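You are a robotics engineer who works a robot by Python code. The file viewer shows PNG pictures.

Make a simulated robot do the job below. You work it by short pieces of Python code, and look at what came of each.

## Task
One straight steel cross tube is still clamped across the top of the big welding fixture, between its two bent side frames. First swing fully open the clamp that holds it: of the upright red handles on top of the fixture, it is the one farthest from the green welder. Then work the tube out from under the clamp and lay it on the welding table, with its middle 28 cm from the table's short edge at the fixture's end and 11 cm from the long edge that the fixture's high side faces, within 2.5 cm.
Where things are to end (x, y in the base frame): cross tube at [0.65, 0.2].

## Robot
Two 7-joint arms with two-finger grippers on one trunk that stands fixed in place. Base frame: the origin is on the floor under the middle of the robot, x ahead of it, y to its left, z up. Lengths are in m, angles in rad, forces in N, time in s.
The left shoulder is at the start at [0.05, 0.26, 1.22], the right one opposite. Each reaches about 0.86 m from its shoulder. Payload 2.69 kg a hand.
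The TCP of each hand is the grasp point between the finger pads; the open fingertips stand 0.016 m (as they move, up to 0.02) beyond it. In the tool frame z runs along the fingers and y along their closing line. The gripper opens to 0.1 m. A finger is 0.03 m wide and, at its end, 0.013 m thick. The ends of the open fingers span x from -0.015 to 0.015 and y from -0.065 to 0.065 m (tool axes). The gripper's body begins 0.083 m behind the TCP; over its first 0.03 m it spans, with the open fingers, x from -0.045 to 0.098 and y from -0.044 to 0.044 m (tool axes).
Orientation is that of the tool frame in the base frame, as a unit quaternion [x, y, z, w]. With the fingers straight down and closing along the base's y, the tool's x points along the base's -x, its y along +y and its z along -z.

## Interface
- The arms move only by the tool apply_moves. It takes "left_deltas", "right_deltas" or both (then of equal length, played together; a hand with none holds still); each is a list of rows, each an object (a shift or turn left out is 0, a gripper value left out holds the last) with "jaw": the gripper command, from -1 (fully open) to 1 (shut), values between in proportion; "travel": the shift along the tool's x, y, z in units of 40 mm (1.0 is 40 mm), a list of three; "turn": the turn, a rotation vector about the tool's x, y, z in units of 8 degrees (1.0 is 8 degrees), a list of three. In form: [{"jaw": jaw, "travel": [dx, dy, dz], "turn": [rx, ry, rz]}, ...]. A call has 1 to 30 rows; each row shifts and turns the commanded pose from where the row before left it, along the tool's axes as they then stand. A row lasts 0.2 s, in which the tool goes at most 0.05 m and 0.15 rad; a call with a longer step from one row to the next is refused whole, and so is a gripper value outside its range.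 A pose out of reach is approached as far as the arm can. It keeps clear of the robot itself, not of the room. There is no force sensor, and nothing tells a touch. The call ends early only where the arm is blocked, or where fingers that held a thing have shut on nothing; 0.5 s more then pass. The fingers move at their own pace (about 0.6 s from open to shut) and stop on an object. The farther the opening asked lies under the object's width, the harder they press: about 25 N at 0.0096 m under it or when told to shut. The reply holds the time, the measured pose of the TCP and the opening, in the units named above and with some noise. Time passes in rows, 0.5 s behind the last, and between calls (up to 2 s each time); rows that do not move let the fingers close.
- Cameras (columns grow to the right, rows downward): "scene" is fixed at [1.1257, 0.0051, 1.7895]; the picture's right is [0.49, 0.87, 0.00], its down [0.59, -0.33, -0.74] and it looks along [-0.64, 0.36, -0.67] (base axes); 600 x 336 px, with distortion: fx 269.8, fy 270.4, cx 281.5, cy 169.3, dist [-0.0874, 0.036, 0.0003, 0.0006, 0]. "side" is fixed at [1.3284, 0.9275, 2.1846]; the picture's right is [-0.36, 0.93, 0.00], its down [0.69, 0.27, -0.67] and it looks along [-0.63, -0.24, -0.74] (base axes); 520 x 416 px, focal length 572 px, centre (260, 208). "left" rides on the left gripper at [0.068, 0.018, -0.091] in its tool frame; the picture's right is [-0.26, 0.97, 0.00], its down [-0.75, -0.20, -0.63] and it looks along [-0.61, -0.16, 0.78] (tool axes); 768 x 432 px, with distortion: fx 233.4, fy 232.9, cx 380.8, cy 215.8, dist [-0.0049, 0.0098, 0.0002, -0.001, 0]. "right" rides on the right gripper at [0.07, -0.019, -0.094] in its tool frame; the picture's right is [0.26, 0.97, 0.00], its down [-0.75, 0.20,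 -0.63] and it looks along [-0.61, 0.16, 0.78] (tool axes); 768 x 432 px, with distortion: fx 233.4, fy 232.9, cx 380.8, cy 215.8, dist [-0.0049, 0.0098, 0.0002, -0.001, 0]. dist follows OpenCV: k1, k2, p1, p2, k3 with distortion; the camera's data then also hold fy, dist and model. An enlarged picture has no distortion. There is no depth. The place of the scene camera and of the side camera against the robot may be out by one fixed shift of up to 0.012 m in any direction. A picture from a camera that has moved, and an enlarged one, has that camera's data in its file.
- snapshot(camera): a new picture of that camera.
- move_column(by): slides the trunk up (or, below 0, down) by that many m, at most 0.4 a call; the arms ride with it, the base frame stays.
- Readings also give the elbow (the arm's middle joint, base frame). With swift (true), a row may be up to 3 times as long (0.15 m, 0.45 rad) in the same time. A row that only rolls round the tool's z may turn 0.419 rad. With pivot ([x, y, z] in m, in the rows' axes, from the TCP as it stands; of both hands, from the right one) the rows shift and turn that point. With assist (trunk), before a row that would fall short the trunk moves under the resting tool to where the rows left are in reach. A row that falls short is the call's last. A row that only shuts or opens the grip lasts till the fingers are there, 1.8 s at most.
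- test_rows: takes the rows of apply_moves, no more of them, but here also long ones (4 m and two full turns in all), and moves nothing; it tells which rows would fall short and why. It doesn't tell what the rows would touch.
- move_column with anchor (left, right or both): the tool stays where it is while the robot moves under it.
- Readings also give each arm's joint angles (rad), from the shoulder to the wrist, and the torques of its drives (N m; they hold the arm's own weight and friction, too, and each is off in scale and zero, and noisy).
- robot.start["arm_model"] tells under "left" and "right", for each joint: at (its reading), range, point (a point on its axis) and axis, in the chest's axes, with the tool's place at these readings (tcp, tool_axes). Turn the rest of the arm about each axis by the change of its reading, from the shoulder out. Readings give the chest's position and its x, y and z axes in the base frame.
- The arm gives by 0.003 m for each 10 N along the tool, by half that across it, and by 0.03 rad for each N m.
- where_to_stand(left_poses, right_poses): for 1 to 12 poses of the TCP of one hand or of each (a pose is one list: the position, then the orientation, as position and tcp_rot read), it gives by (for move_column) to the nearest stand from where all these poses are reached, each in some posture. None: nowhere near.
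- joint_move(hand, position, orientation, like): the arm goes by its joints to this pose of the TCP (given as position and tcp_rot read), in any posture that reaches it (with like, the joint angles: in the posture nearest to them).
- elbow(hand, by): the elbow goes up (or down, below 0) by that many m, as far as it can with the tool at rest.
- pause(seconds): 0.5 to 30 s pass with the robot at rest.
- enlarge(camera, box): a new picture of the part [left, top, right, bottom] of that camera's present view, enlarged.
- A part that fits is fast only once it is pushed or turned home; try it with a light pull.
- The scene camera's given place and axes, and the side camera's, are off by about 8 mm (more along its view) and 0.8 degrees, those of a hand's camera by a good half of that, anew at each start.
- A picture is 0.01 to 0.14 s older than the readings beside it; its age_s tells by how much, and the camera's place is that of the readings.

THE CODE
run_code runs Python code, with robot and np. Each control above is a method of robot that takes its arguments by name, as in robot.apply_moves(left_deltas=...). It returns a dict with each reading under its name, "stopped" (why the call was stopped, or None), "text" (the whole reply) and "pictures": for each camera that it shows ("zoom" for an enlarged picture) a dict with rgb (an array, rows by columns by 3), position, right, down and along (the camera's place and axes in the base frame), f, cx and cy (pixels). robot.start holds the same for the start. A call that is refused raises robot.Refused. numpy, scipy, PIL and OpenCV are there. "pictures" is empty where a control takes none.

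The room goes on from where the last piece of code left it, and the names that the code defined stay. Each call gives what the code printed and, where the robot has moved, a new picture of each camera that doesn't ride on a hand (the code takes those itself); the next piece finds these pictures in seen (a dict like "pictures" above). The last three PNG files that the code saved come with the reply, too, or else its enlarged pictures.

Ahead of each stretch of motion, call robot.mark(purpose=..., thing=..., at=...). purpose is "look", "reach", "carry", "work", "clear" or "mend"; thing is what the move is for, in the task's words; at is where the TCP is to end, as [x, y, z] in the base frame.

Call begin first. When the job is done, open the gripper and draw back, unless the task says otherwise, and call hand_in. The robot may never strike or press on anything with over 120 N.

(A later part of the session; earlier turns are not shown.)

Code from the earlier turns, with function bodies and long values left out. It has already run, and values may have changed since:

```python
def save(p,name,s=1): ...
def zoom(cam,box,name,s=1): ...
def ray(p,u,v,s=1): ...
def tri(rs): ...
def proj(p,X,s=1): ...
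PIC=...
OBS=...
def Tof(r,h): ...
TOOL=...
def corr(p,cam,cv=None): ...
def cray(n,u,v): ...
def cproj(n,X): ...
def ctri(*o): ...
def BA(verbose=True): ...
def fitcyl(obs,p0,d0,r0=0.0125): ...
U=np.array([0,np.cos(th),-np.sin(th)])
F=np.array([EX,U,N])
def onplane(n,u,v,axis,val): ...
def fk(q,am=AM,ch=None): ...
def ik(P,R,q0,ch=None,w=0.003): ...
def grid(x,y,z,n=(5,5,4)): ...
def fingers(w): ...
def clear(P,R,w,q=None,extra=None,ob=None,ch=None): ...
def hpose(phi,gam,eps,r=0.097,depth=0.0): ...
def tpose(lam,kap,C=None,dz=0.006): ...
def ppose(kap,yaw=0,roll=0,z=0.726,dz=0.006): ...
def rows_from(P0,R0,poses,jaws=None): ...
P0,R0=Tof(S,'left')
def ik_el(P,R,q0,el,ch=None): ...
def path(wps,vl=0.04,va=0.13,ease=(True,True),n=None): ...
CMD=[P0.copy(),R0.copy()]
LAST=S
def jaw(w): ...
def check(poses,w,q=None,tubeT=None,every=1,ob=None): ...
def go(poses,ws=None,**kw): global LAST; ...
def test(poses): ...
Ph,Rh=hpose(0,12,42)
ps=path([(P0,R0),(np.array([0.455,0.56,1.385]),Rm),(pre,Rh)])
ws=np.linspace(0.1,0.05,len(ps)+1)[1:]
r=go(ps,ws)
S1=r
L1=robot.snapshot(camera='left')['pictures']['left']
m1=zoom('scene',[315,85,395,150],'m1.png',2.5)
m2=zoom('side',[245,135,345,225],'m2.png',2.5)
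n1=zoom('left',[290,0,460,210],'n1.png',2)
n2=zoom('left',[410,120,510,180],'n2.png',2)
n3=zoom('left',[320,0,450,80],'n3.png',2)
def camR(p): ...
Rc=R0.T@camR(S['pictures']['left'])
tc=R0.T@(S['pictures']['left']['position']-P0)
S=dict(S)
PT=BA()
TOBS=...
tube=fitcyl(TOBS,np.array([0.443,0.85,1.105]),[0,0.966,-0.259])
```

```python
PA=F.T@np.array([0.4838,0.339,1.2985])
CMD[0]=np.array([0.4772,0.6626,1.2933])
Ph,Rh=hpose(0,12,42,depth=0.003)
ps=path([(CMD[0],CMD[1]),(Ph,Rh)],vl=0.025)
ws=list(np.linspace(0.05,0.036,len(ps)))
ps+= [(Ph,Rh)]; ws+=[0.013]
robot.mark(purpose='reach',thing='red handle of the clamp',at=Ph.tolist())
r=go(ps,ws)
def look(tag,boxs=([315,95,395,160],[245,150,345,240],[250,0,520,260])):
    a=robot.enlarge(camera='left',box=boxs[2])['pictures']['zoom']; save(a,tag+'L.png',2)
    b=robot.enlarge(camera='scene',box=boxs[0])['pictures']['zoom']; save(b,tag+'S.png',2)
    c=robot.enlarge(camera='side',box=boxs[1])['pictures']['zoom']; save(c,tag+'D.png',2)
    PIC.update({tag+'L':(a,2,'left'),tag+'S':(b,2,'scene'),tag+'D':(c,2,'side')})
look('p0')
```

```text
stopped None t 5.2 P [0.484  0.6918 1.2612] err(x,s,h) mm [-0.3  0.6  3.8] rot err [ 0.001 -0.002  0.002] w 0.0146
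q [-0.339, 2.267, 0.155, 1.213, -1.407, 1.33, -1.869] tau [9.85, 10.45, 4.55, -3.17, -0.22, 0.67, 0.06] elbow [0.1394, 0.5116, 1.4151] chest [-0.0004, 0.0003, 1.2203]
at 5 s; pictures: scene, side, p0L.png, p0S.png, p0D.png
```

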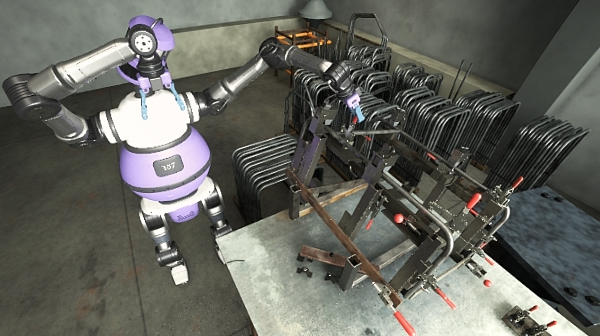

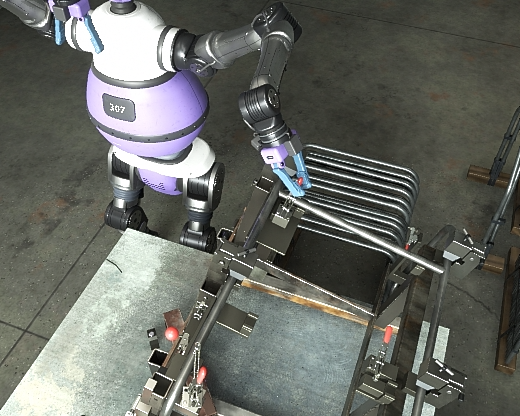

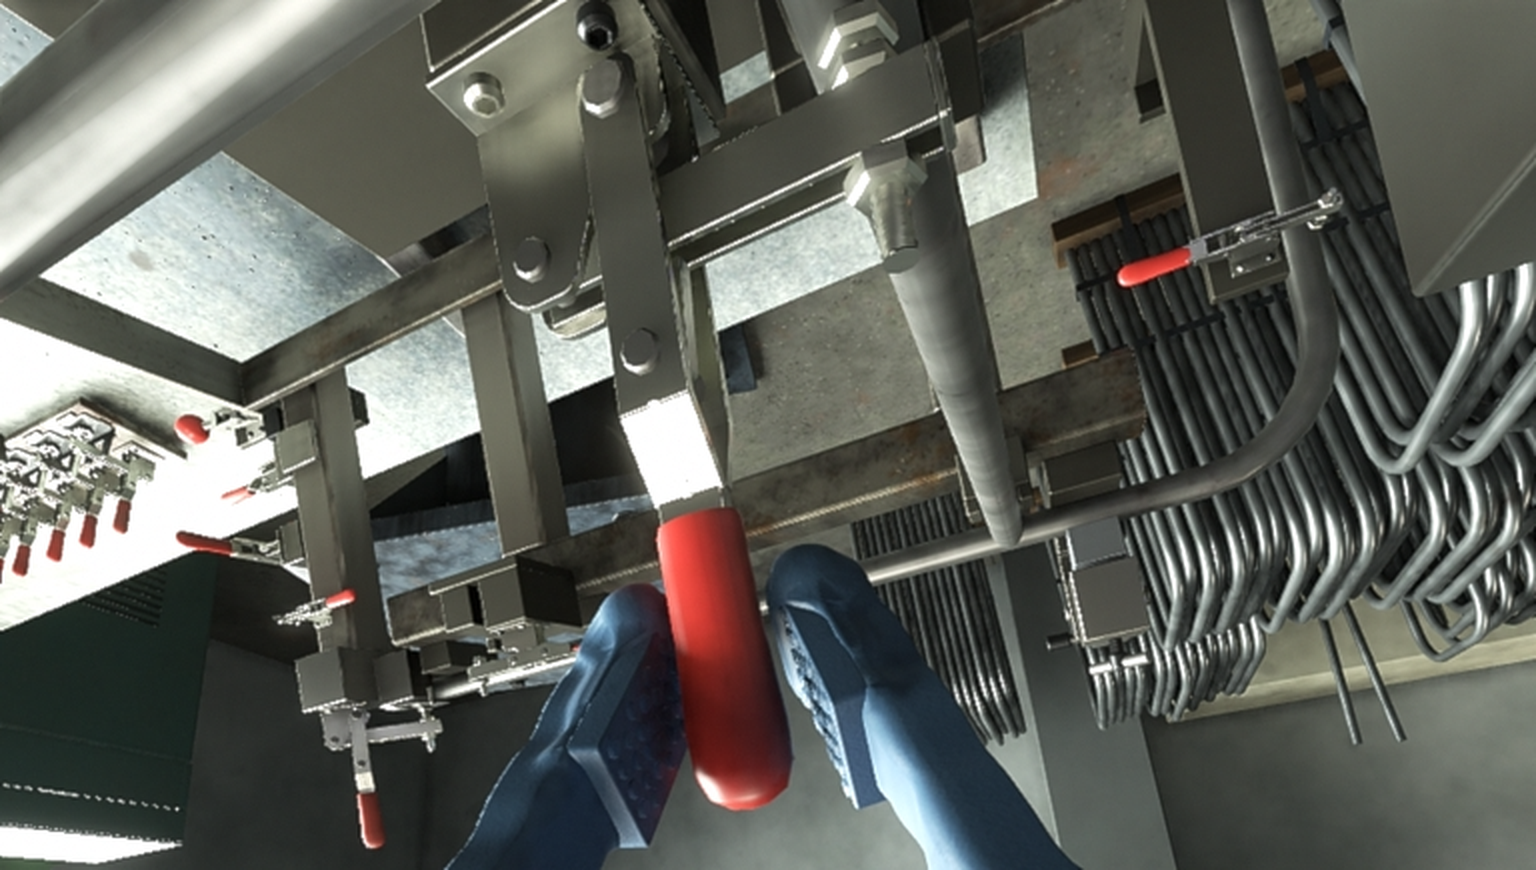

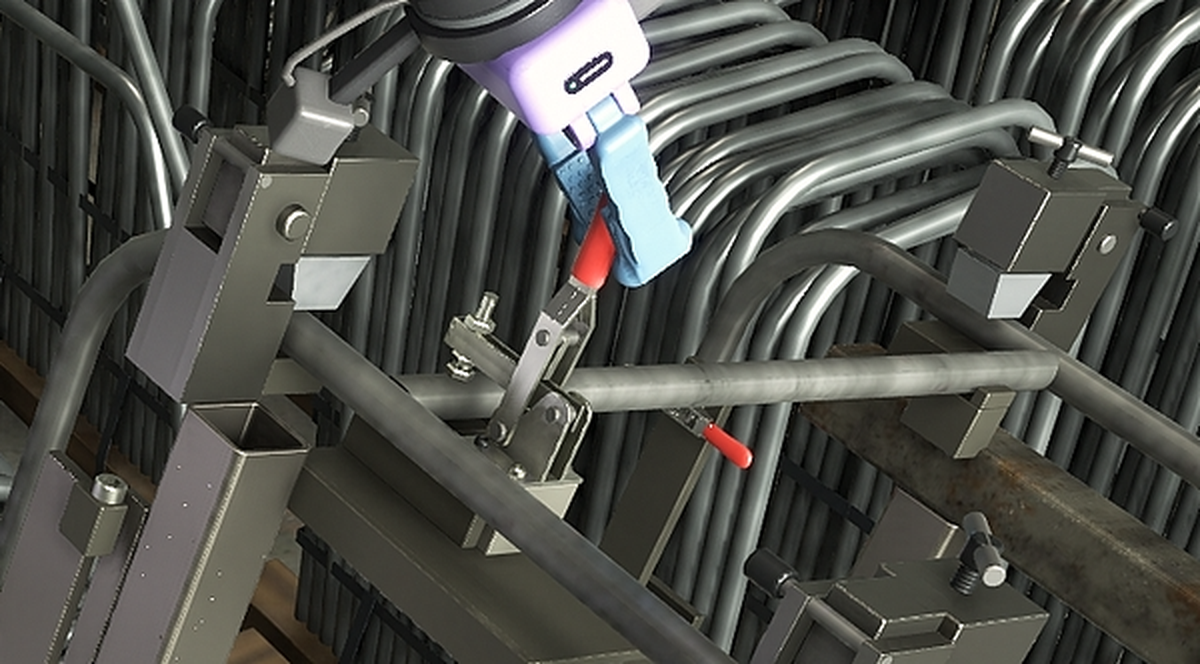

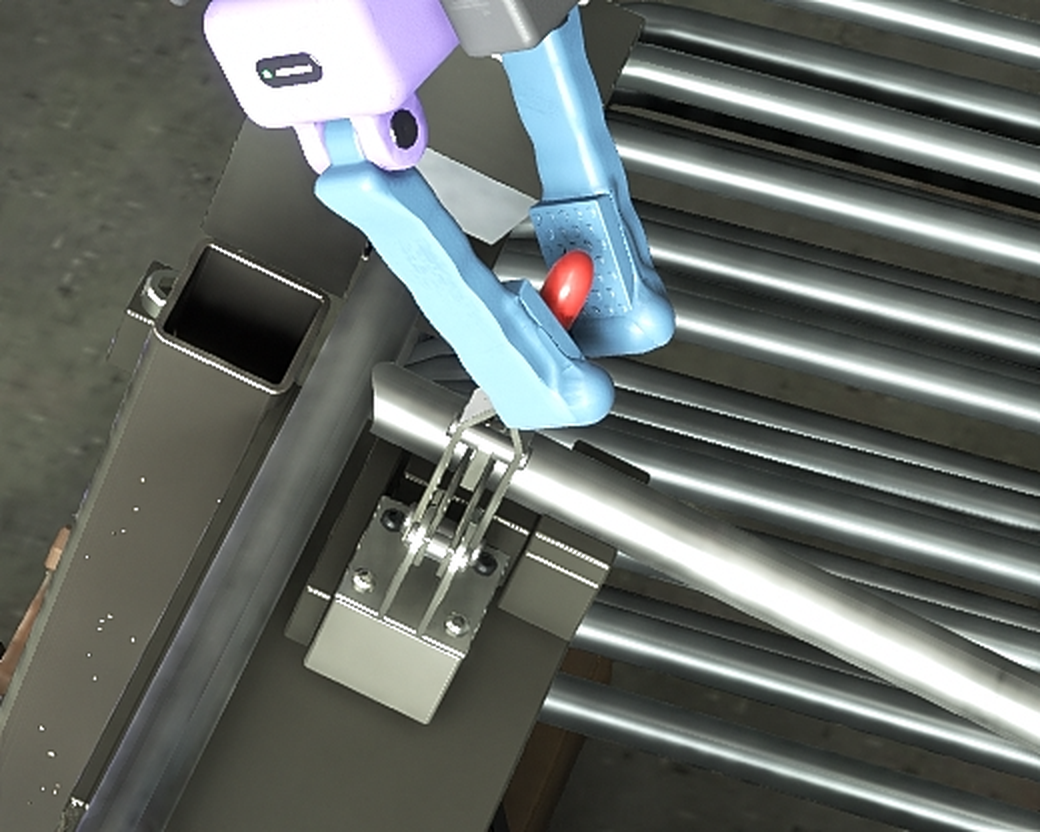

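```python
CMD[0]=CMD[0]+np.array([-0.0017,0.0018,0.003])
def sw(phi): return hpose(phi,np.interp(phi,[0,20,60,75,90],[12,14,25,35,45]),np.interp(phi,[0,20,40,60,75,90],[42,32,19,5,-5,-15]),r=0.099,depth=0.003)
ps=[sw(a) for a in [2,6,11,16]]
robot.mark(purpose='work',thing='red handle of the clamp',at=ps[-1][0].tolist())
r=go(ps)
look('p1',([315,95,395,160],[245,160,345,240],[250,0,560,260]))
```

```text
stopped stopped in row 4 (left hand): the held thing left the tool; the commanded pose is now the measured one t 6.4 P [0.5137 0.6901 1.2545] err(x,s,h) mm [ 2.5  0.5 -1.5] rot err [ 0.001  0.002 -0.   ] w 0.0137
q [-0.555, 2.393, 0.192, 1.066, -1.401, 1.367, -2.065] tau [12.91, 9.06, 4.35, -3.98, -0.52, -0.25, 0.04] elbow [0.1953, 0.4829, 1.4203] chest [-0.0009, 0.0002, 1.2203]
time_s: 6.4
left_position: [0.5137, 0.6901, 1.2545]
left_tcp_rot: [-0.531, 0.78, 0.265, 0.201]
left_grip_width: 0.0137
left_joint angles: [-0.555, 2.393, 0.192, 1.066, -1.401, 1.367, -2.065]
left_joint torques: [12.91, 9.06, 4.35, -3.98, -0.52, -0.25, 0.04]
left_elbow: [0.1953, 0.4829, 1.4203]
right_position: [0.3046, 0.0381, 1.369]
right_tcp_rot: [0.001, 1.0, 0.0, 0.0]
right_grip_width: 0.1
right_joint angles: [2.402, 0.068, -1.421, 1.374, -0.759, 1.866, -1.642]
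right_joint torques: [7.99, 5.29, 4.31, -3.94, -0.02, 0.12, 0.12]
right_elbow: [0.2726, -0.2636, 1.4669]
left joints allow a turn about the tool's z of: [0.873, -5.061]
trunk travel left (down, up): [-0.278, 0.045]
chest position: [-0.0009, 0.0002, 1.2203]
chest axes: [[1.0, 0.0001, 0.0001], [-0.0001, 1.0, -0.0002], [-0.0001, 0.0002, 1.0]]
stopped in row 4 (left hand): the held thing left the tool; the commanded pose is now the measured one
at 6 s; pictures: scene, side, p1L.png, p1S.png, p1D.png
```

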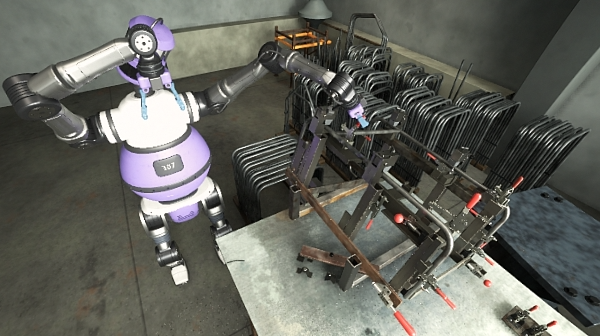

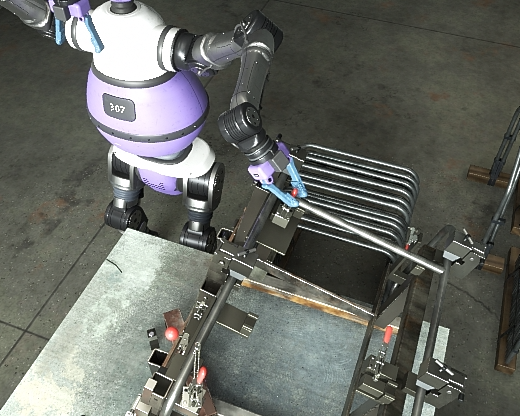

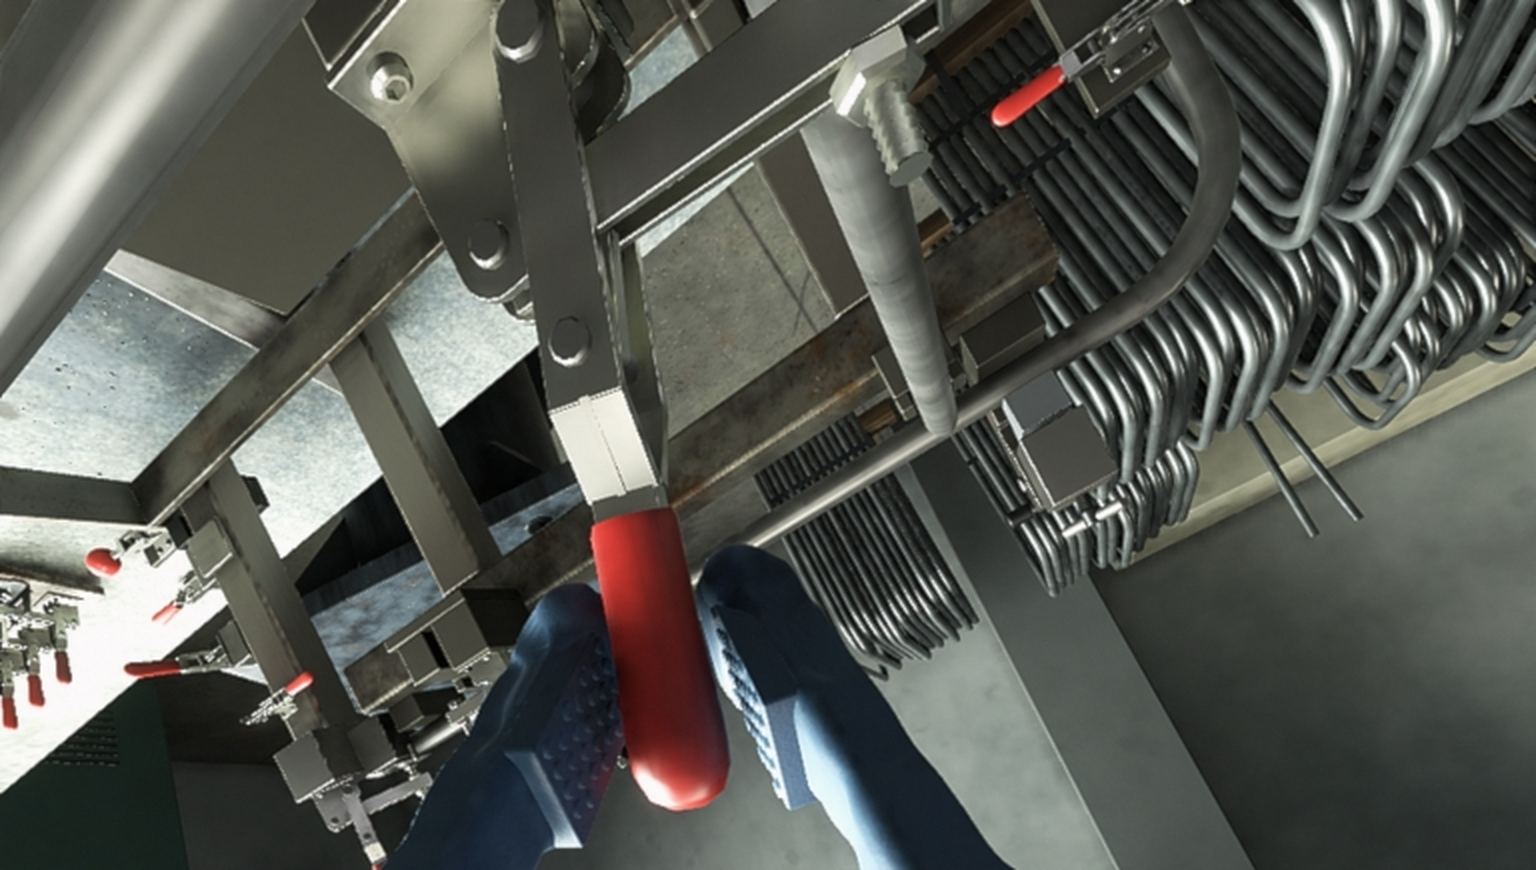

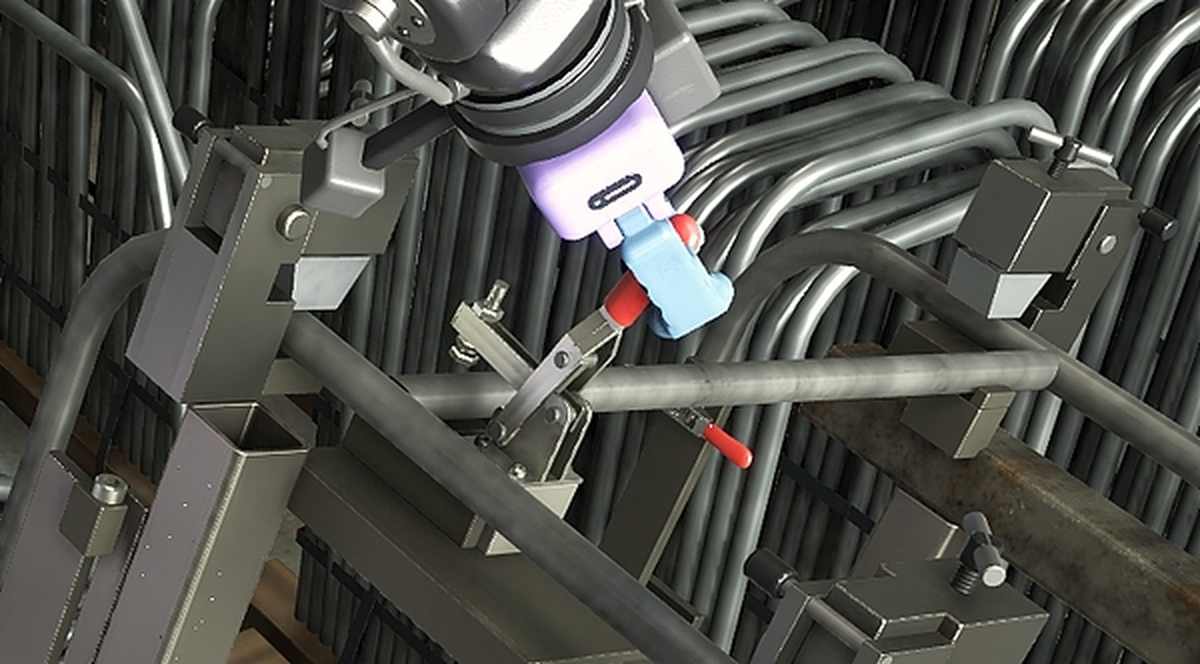

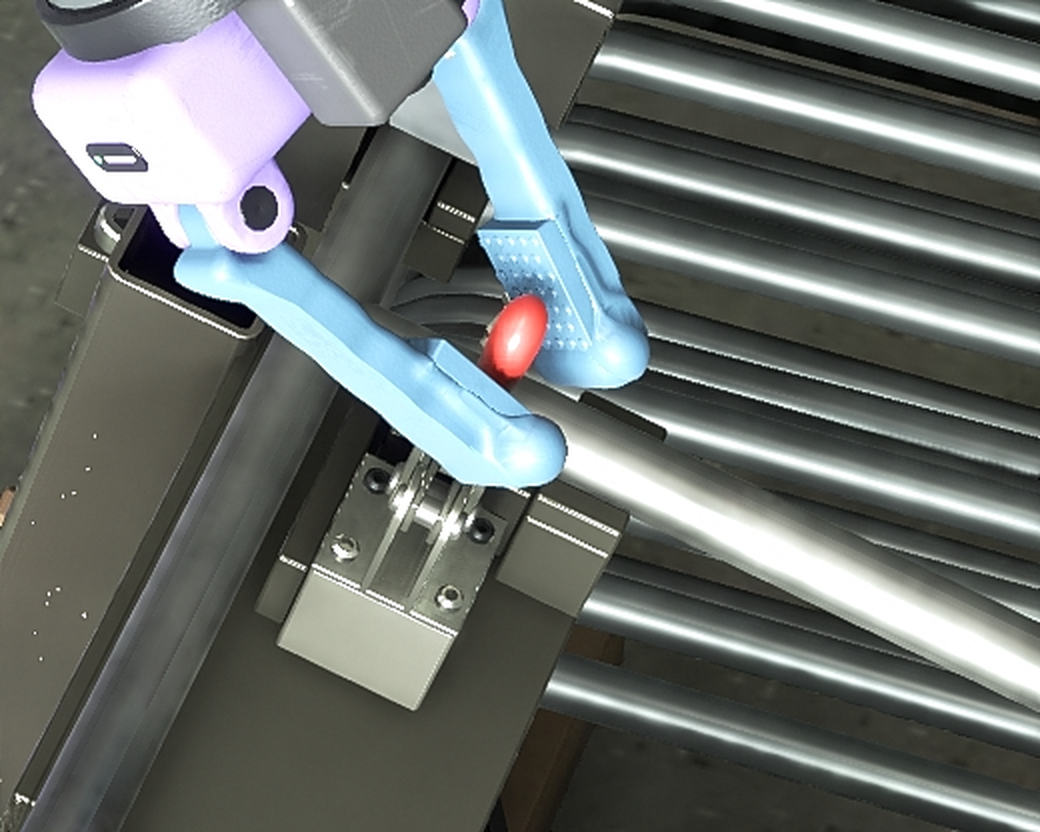

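```python
def angles(tag,Bs,sps):
    A=F@PT['A']; C=F@PT['C']; B0=F@PT['B']; sp0=F@PT['sp']
    def ang(X,O): return np.degrees(np.arctan2(X[0]-O[0],X[2]-O[2])),np.hypot(X[0]-O[0],X[2]-O[2])
    for c,uv in Bs.items():
        B=F@onplane(tag+c,*uv,U,B0[1]); print('B',c,B,'about A',np.array(ang(B,A))-ang(B0,A))
    for c,uv in sps.items():
        X=F@onplane(tag+c,*uv,U,sp0[1]); print('sp',c,X,'about A',np.array(ang(X,A))-ang(sp0,A),'about C',np.array(ang(X,C))-ang(sp0,C))
angles('p1',{'S':(561,359),'L':(567,339)},{'S':(500,284),'L':(911,168)})
print(F@onplane('p1L',517,25,U,0.3279),F@onplane('p1L',486,242,U,0.3308))
```

```text
B S [0.4972 0.3288 1.3387] about A [16.8574  0.0003]
B L [0.4961 0.3288 1.3393] about A [15.2756  0.0005]
sp S [0.4463 0.3393 1.3435] about A [5.3045 0.0035] about C [5.771  0.0009]
sp L [0.4472 0.3393 1.3451] about A [7.0497 0.0043] about C [7.5401 0.0008]
[0.4818 0.3279 1.3009] [0.5012 0.3308 1.3185]
at 6 s; pictures: none, as the robot has not moved
```

```python
CMD[0],CMD[1]=Tof(LAST,'left')
ps=[sw(a) for a in [21.5,26]]
robot.mark(purpose='work',thing='red handle of the clamp',at=ps[-1][0].tolist())
r=go(ps)
look('p2',([315,100,395,160],[245,160,345,240],[250,0,560,260]))
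```

```text
stopped None t 7.4 P [0.5255 0.6876 1.251 ] err(x,s,h) mm [-1.7 -1.2  0.4] rot err [-0.002 -0.004 -0.   ] w 0.0133
q [-0.634, 2.393, 0.284, 1.04, -1.515, 1.405, -2.175] tau [13.35, 7.63, 4.15, -4.09, -0.57, 0.06, -0.03] elbow [0.2127, 0.4779, 1.4038] chest [-0.0001, 0.0001, 1.2188]
at 7 s; pictures: scene, side, p2L.png, p2S.png, p2D.png
```

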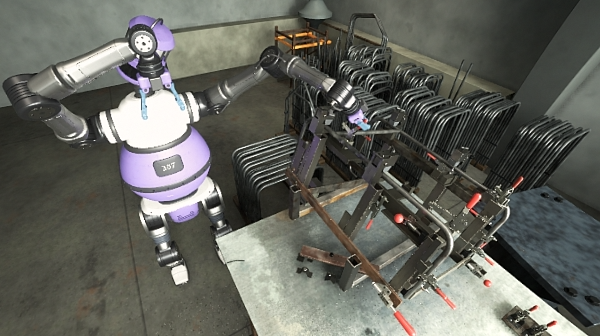

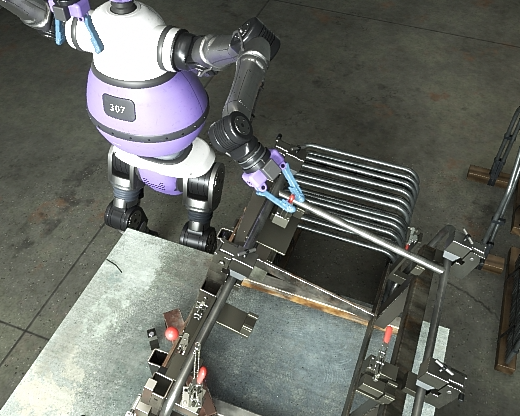

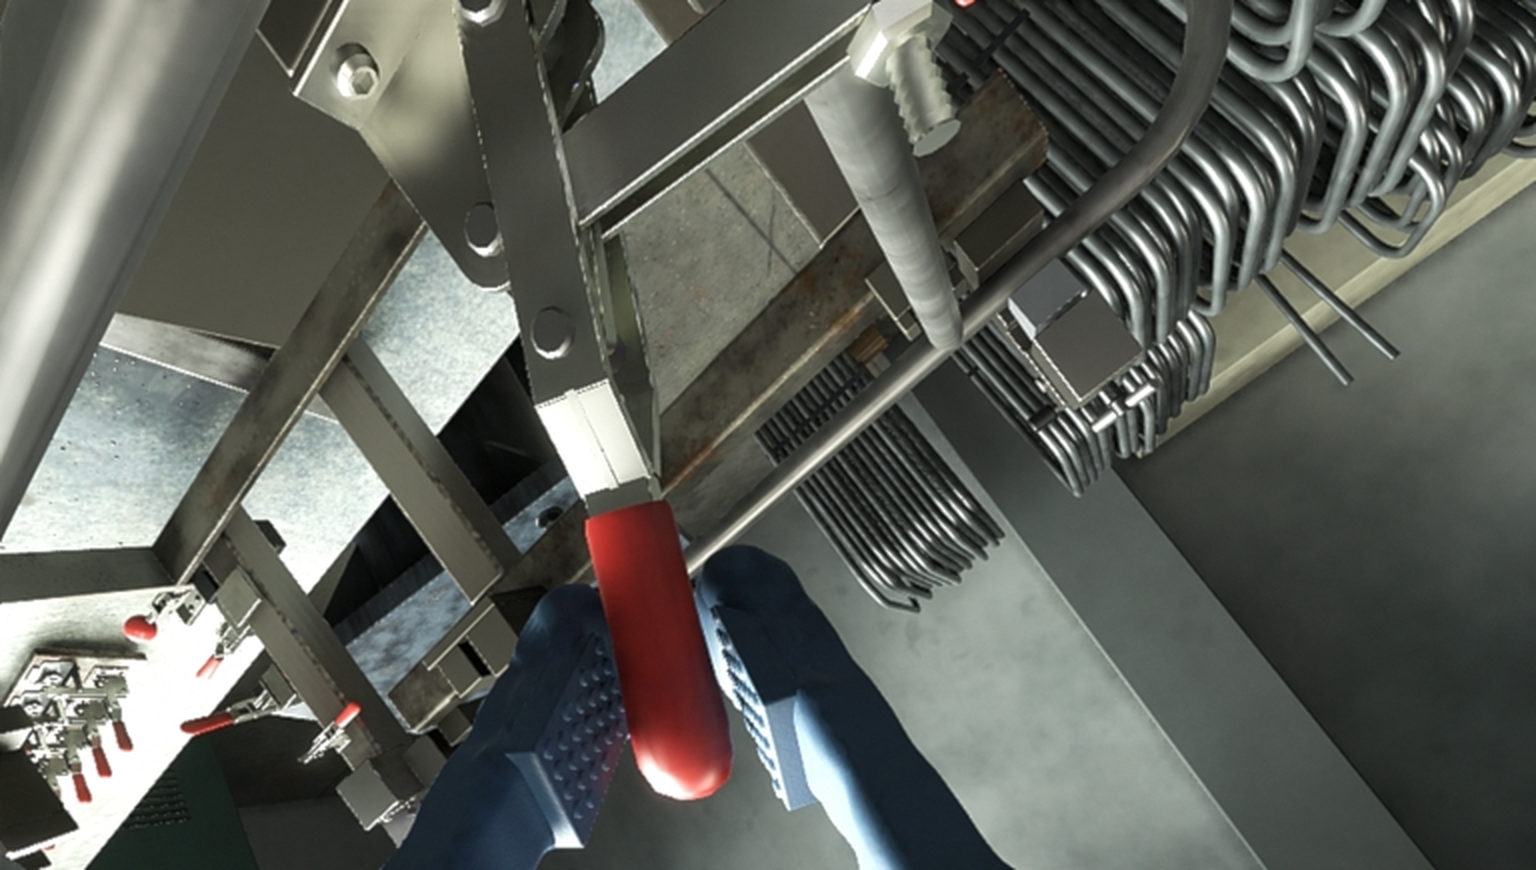

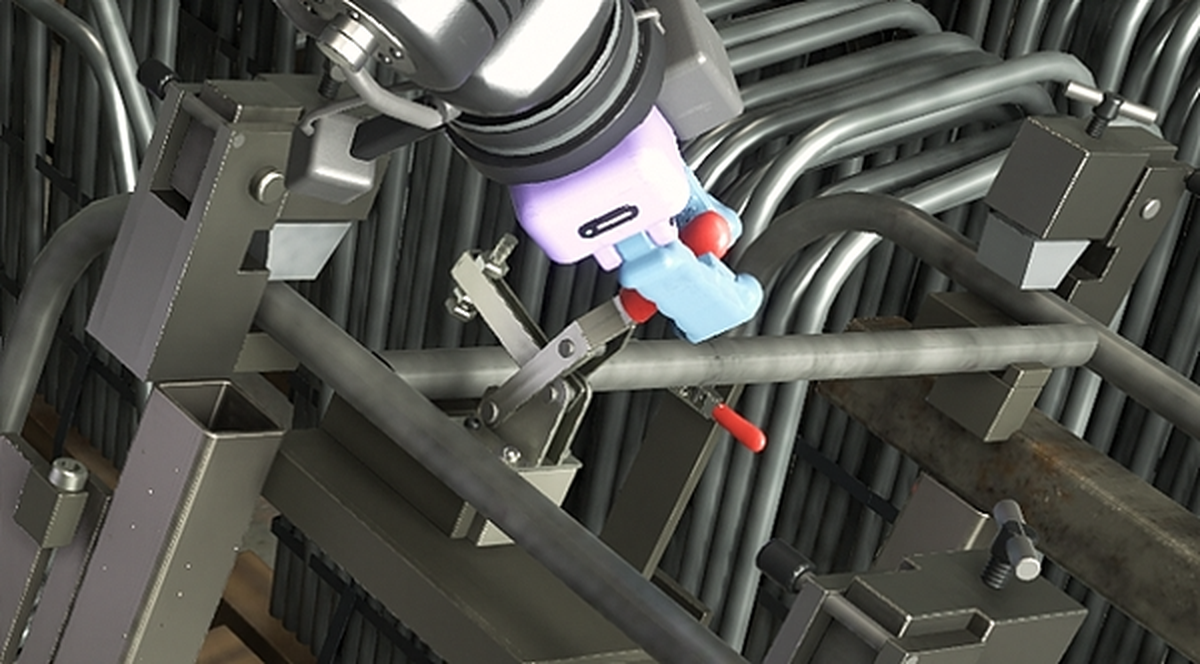

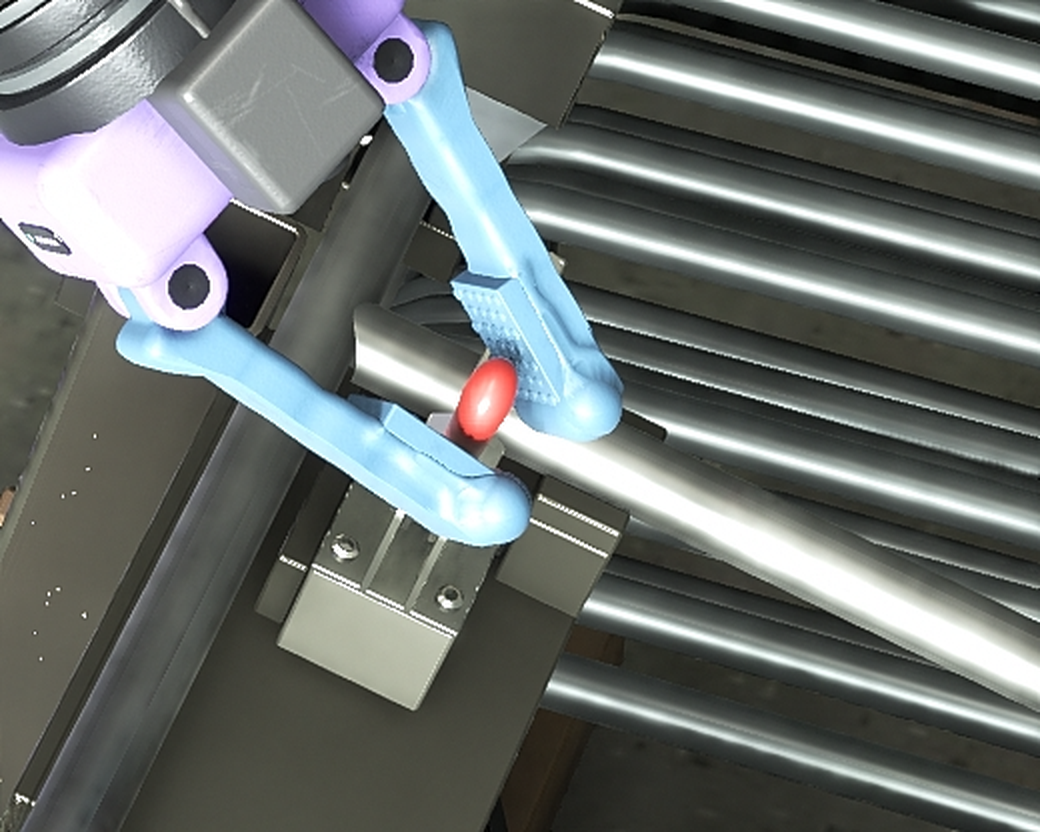

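```python
angles('p2',{'S':(567,348),'L':(550,331)},{'S':(510,240),'L':(936,136)})
ps=[sw(a) for a in [31,36]]
robot.mark(purpose='work',thing='red handle of the clamp',at=ps[-1][0].tolist())
r=go(ps)
look('p3',([315,100,395,160],[235,160,335,240],[250,0,560,260]))
```

```text
B S [0.5032 0.3288 1.3362] about A [25.6548  0.0005]
B L [0.5036 0.3288 1.3369] about A [25.6403  0.0013]
sp S [0.4518 0.3393 1.3512] about A [13.9283  0.0068] about C [14.5688 -0.    ]
sp L [0.4529 0.3393 1.3531] about A [15.6696  0.0078] about C [16.5727  0.0001]
stopped None t 8.2 P [0.5427 0.6869 1.2413] err(x,s,h) mm [ 0.6  0.6 -0.4] rot err [ 0.     0.002 -0.001] w 0.0133
q [-0.698, 2.388, 0.346, 1.044, -1.618, 1.395, -2.293] tau [13.83, 7.11, 3.9, -3.49, -0.6, -0.17, 0.07] elbow [0.2229, 0.4829, 1.3969] chest [-0.0004, -0.0001, 1.2201]
at 8 s; pictures: scene, side, p3L.png, p3S.png, p3D.png
```

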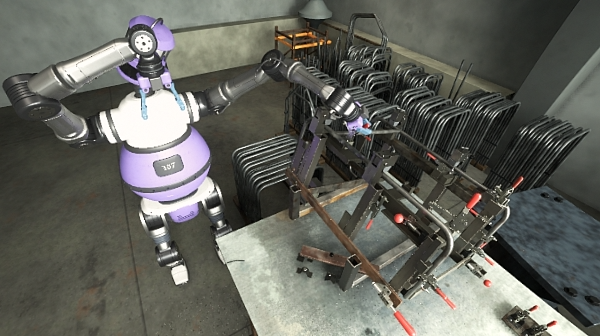

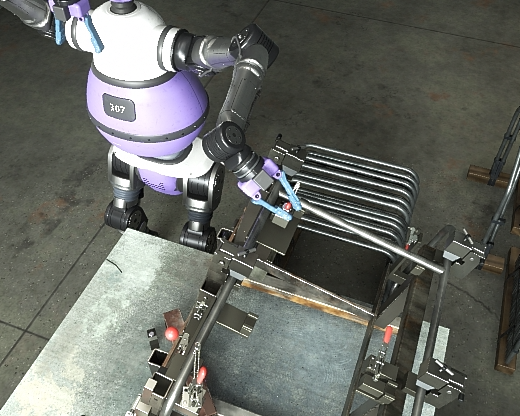

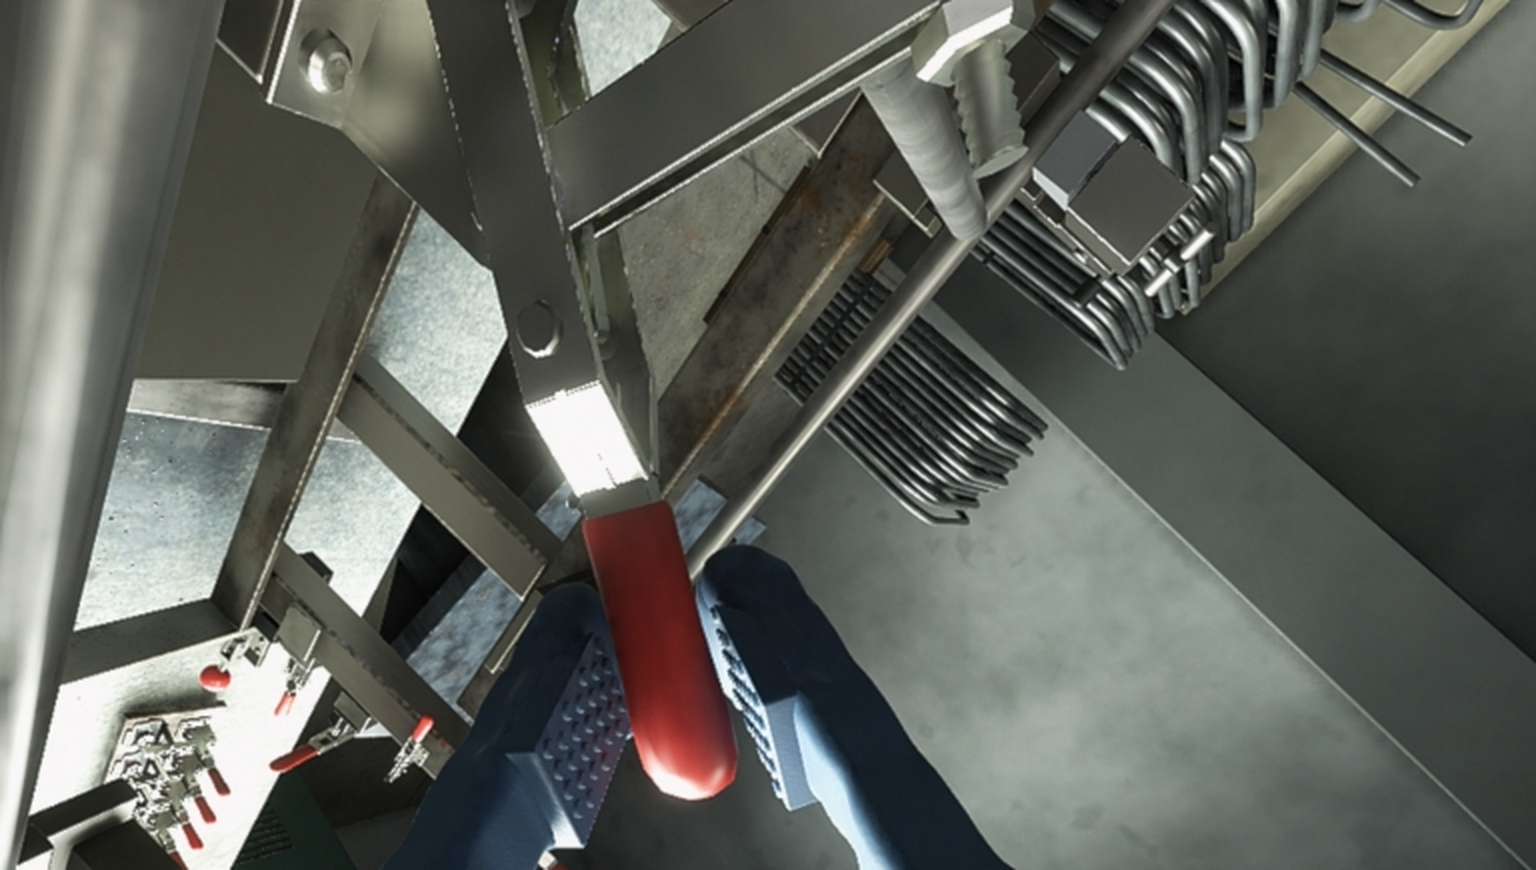

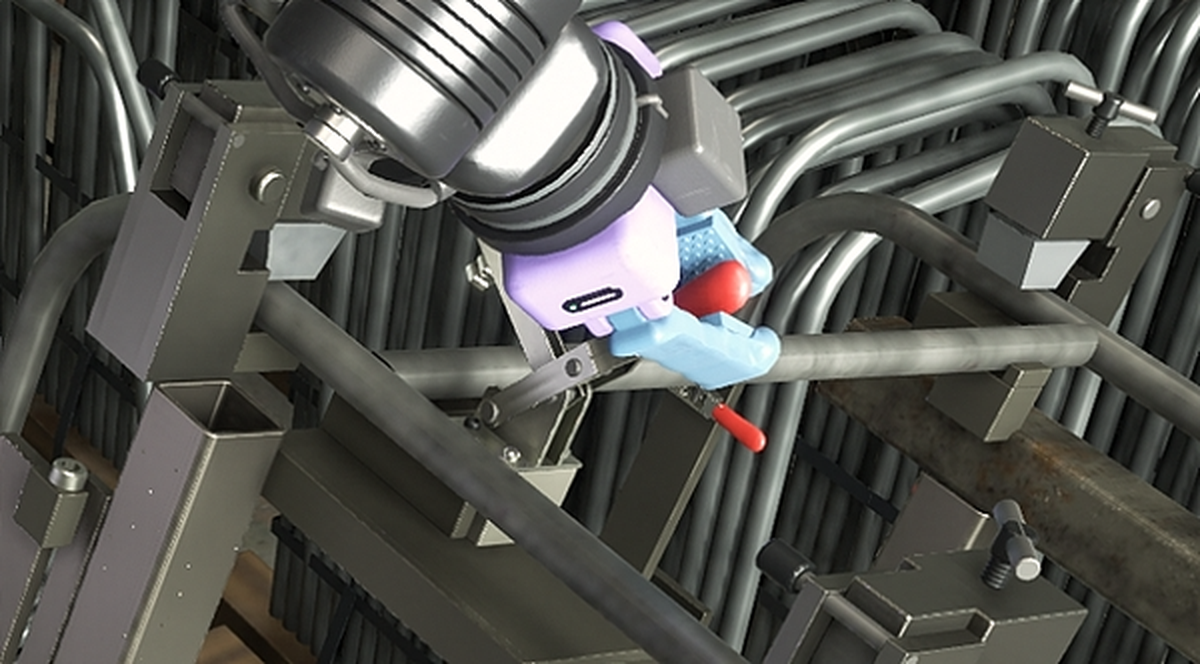

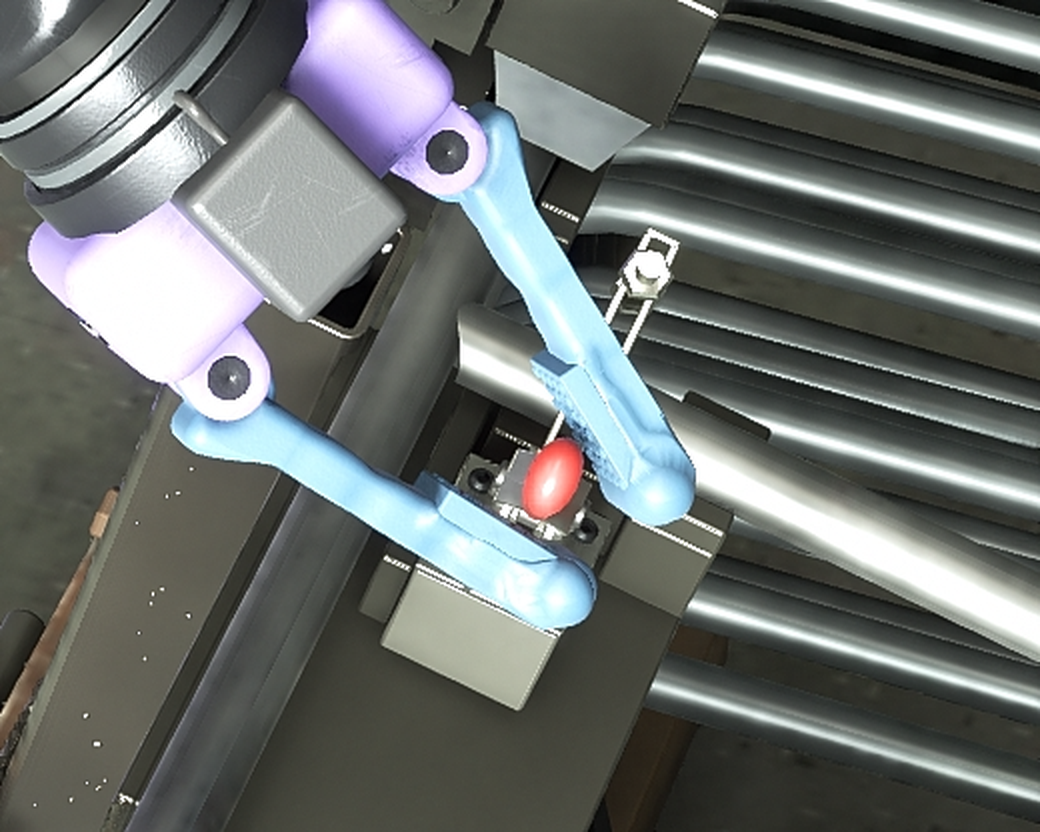

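```python
angles('p3',{'S':(574,367),'L':(537,326)},{'D':(648,268),'L':(1000,161)})
check([sw(a) for a in [46,56,66,76]],0.014)
ps=[sw(a) for a in [41,46]]
robot.mark(purpose='work',thing='red handle of the clamp',at=ps[-1][0].tolist())
r=go(ps)
look('p4',([315,100,395,160],[235,160,335,240],[250,0,560,260]))
```

```text
B S [0.5094 0.3288 1.332 ] about A [35.5515  0.0004]
B L [0.5089 0.3288 1.3332] about A [34.0788  0.001 ]
sp D [0.4335 0.3393 1.3298] about A [-13.1991   0.0039] about C [-8.9469  0.0089]
sp L [0.463  0.3393 1.3656] about A [27.9263  0.0156] about C [31.3944  0.0015]
0 [0.555 0.684 1.231] 0.0 [-0.72  2.4   0.34  1.07 -1.66  1.34 -2.4 ] {'fing': (43, 'cp'), 'body': (59, 'blk2'), 'cam': (47, 'low'), 'fore': (93, 'blk1'), 'upper': (141, 'blk1')}
1 [0.566 0.68  1.218] 0.0 [-0.73  2.39  0.33  1.11 -1.69  1.27 -2.52] {'fing': (31, 'fr1'), 'body': (56, 'blk2'), 'cam': (38, 'low'), 'fore': (85, 'blk1'), 'upper': (138, 'blk1')}
2 [0.575 0.676 1.203] 0.0 [-0.73  2.36  0.34  1.14 -1.69  1.2  -2.68] {'fing': (18, 'fr1'), 'body': (50, 'fr1'), 'cam': (35, 'low'), 'fore': (75, 'blk1'), 'upper': (133, 'blk1')}
3 [0.581 0.672 1.187] 0.0 [-0.74  2.31  0.39  1.13 -1.62  1.15 -2.89] {'fing': (6, 'fr1'), 'body': (45, 'fr1'), 'cam': (26, 'fr1'), 'fore': (63, 'blk1'), 'upper': (126, 'blk1')}
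stopped None t 9.0 P [0.554  0.6837 1.2311] err(x,s,h) mm [-1.2  0.1  0.1] rot err [0.004 0.002 0.004] w 0.0136
q [-0.717, 2.402, 0.328, 1.079, -1.658, 1.339, -2.395] tau [13.65, 7.3, 4.23, -3.85, -0.45, 0.0, 0.08] elbow [0.2282, 0.4793, 1.3943] chest [-0.0005, -0.0001, 1.2201]
at 9 s; pictures: scene, side, p4L.png, p4S.png, p4D.png
```

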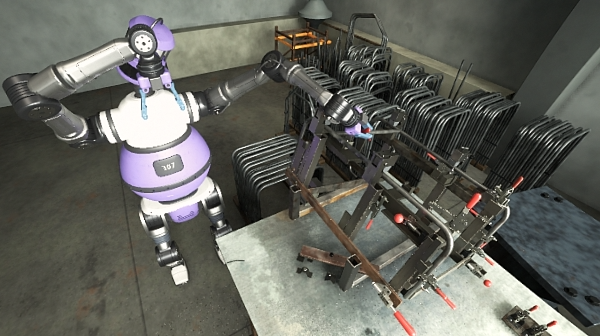

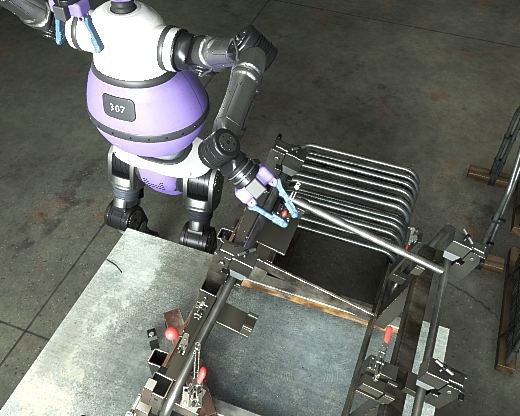

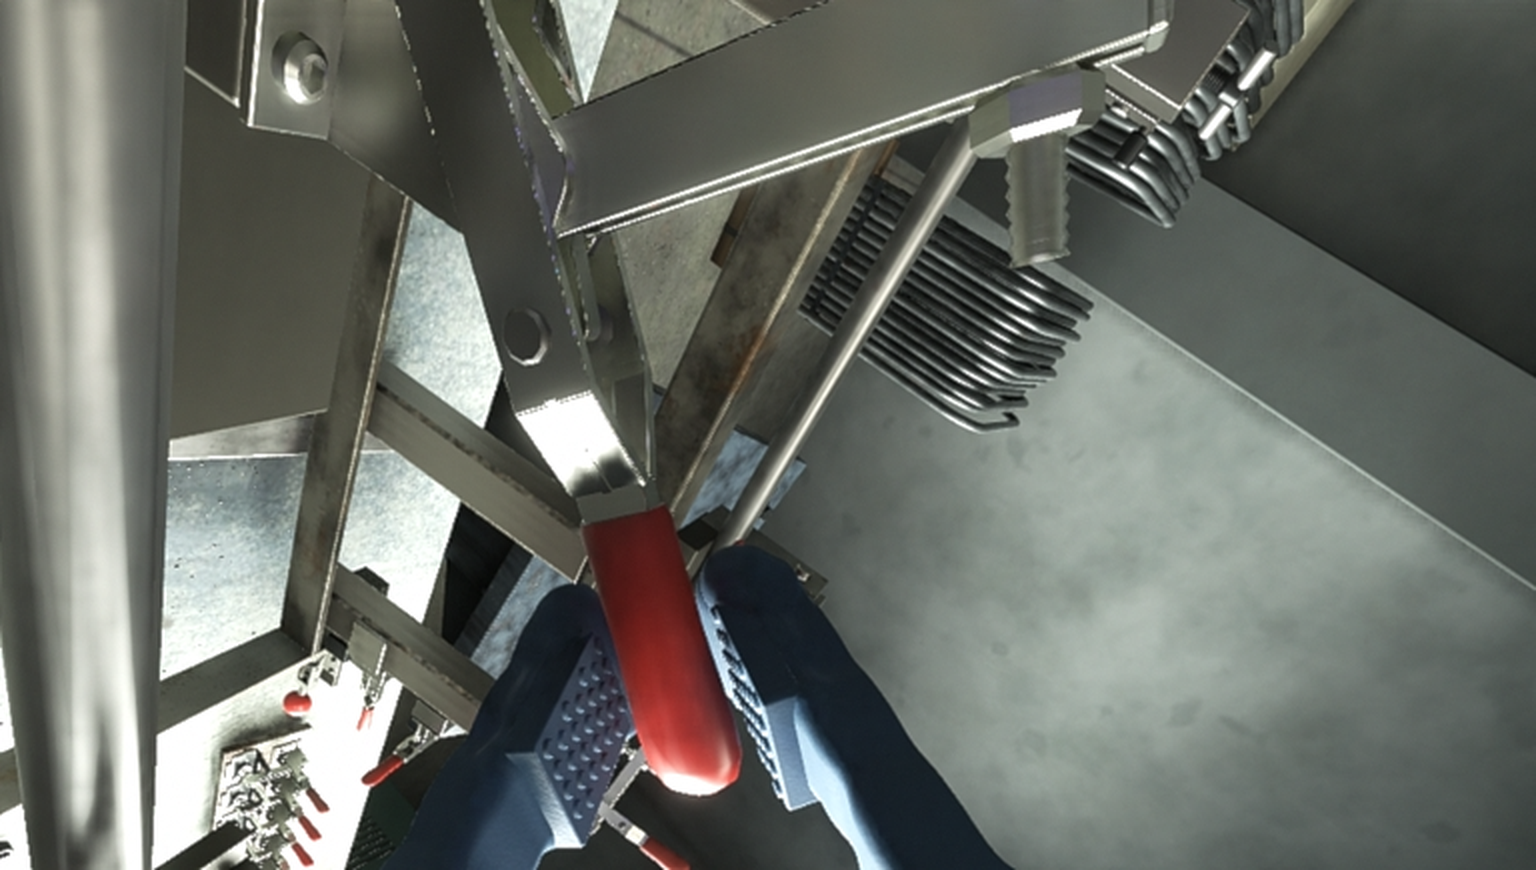

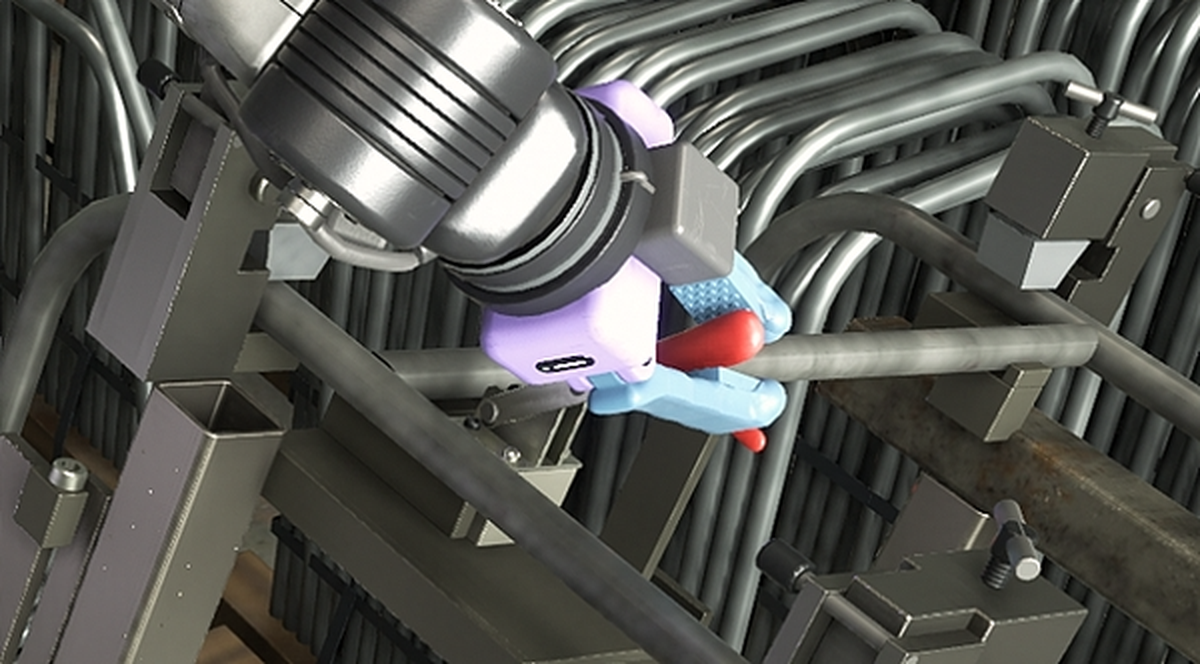

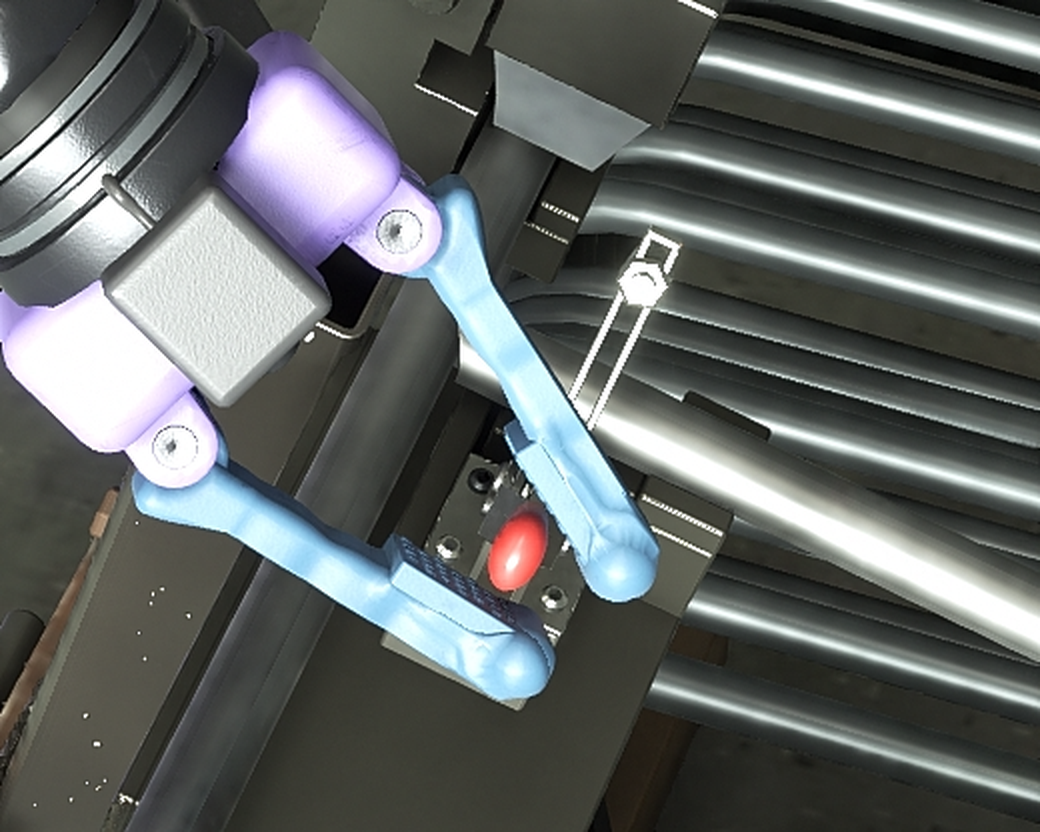

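```python
angles('p4',{'L':(523,336)},{'L':(1040,262)})
ps=[sw(a) for a in [50.5,55]]
robot.mark(purpose='work',thing='red handle of the clamp',at=ps[-1][0].tolist())
r=go(ps)
look('p5',([315,100,395,160],[235,160,335,240],[250,0,560,260]))
```

```text
B L [0.5137 0.3288 1.3285] about A [42.8919  0.0007]
sp L [0.4797 0.3393 1.3748] about A [41.9969  0.022 ] about C [48.8756  0.0011]
stopped None t 9.9 P [0.5652 0.6802 1.2198] err(x,s,h) mm [-0.  -0.4  0.2] rot err [ 0.005 -0.005 -0.004] w 0.0131
q [-0.719, 2.396, 0.314, 1.126, -1.691, 1.276, -2.494] tau [14.04, 6.69, 3.97, -3.79, -0.62, 0.14, 0.07] elbow [0.2264, 0.4835, 1.3926] chest [-0.0005, -0.0002, 1.22]
at 10 s; pictures: scene, side, p5L.png, p5S.png, p5D.png
```

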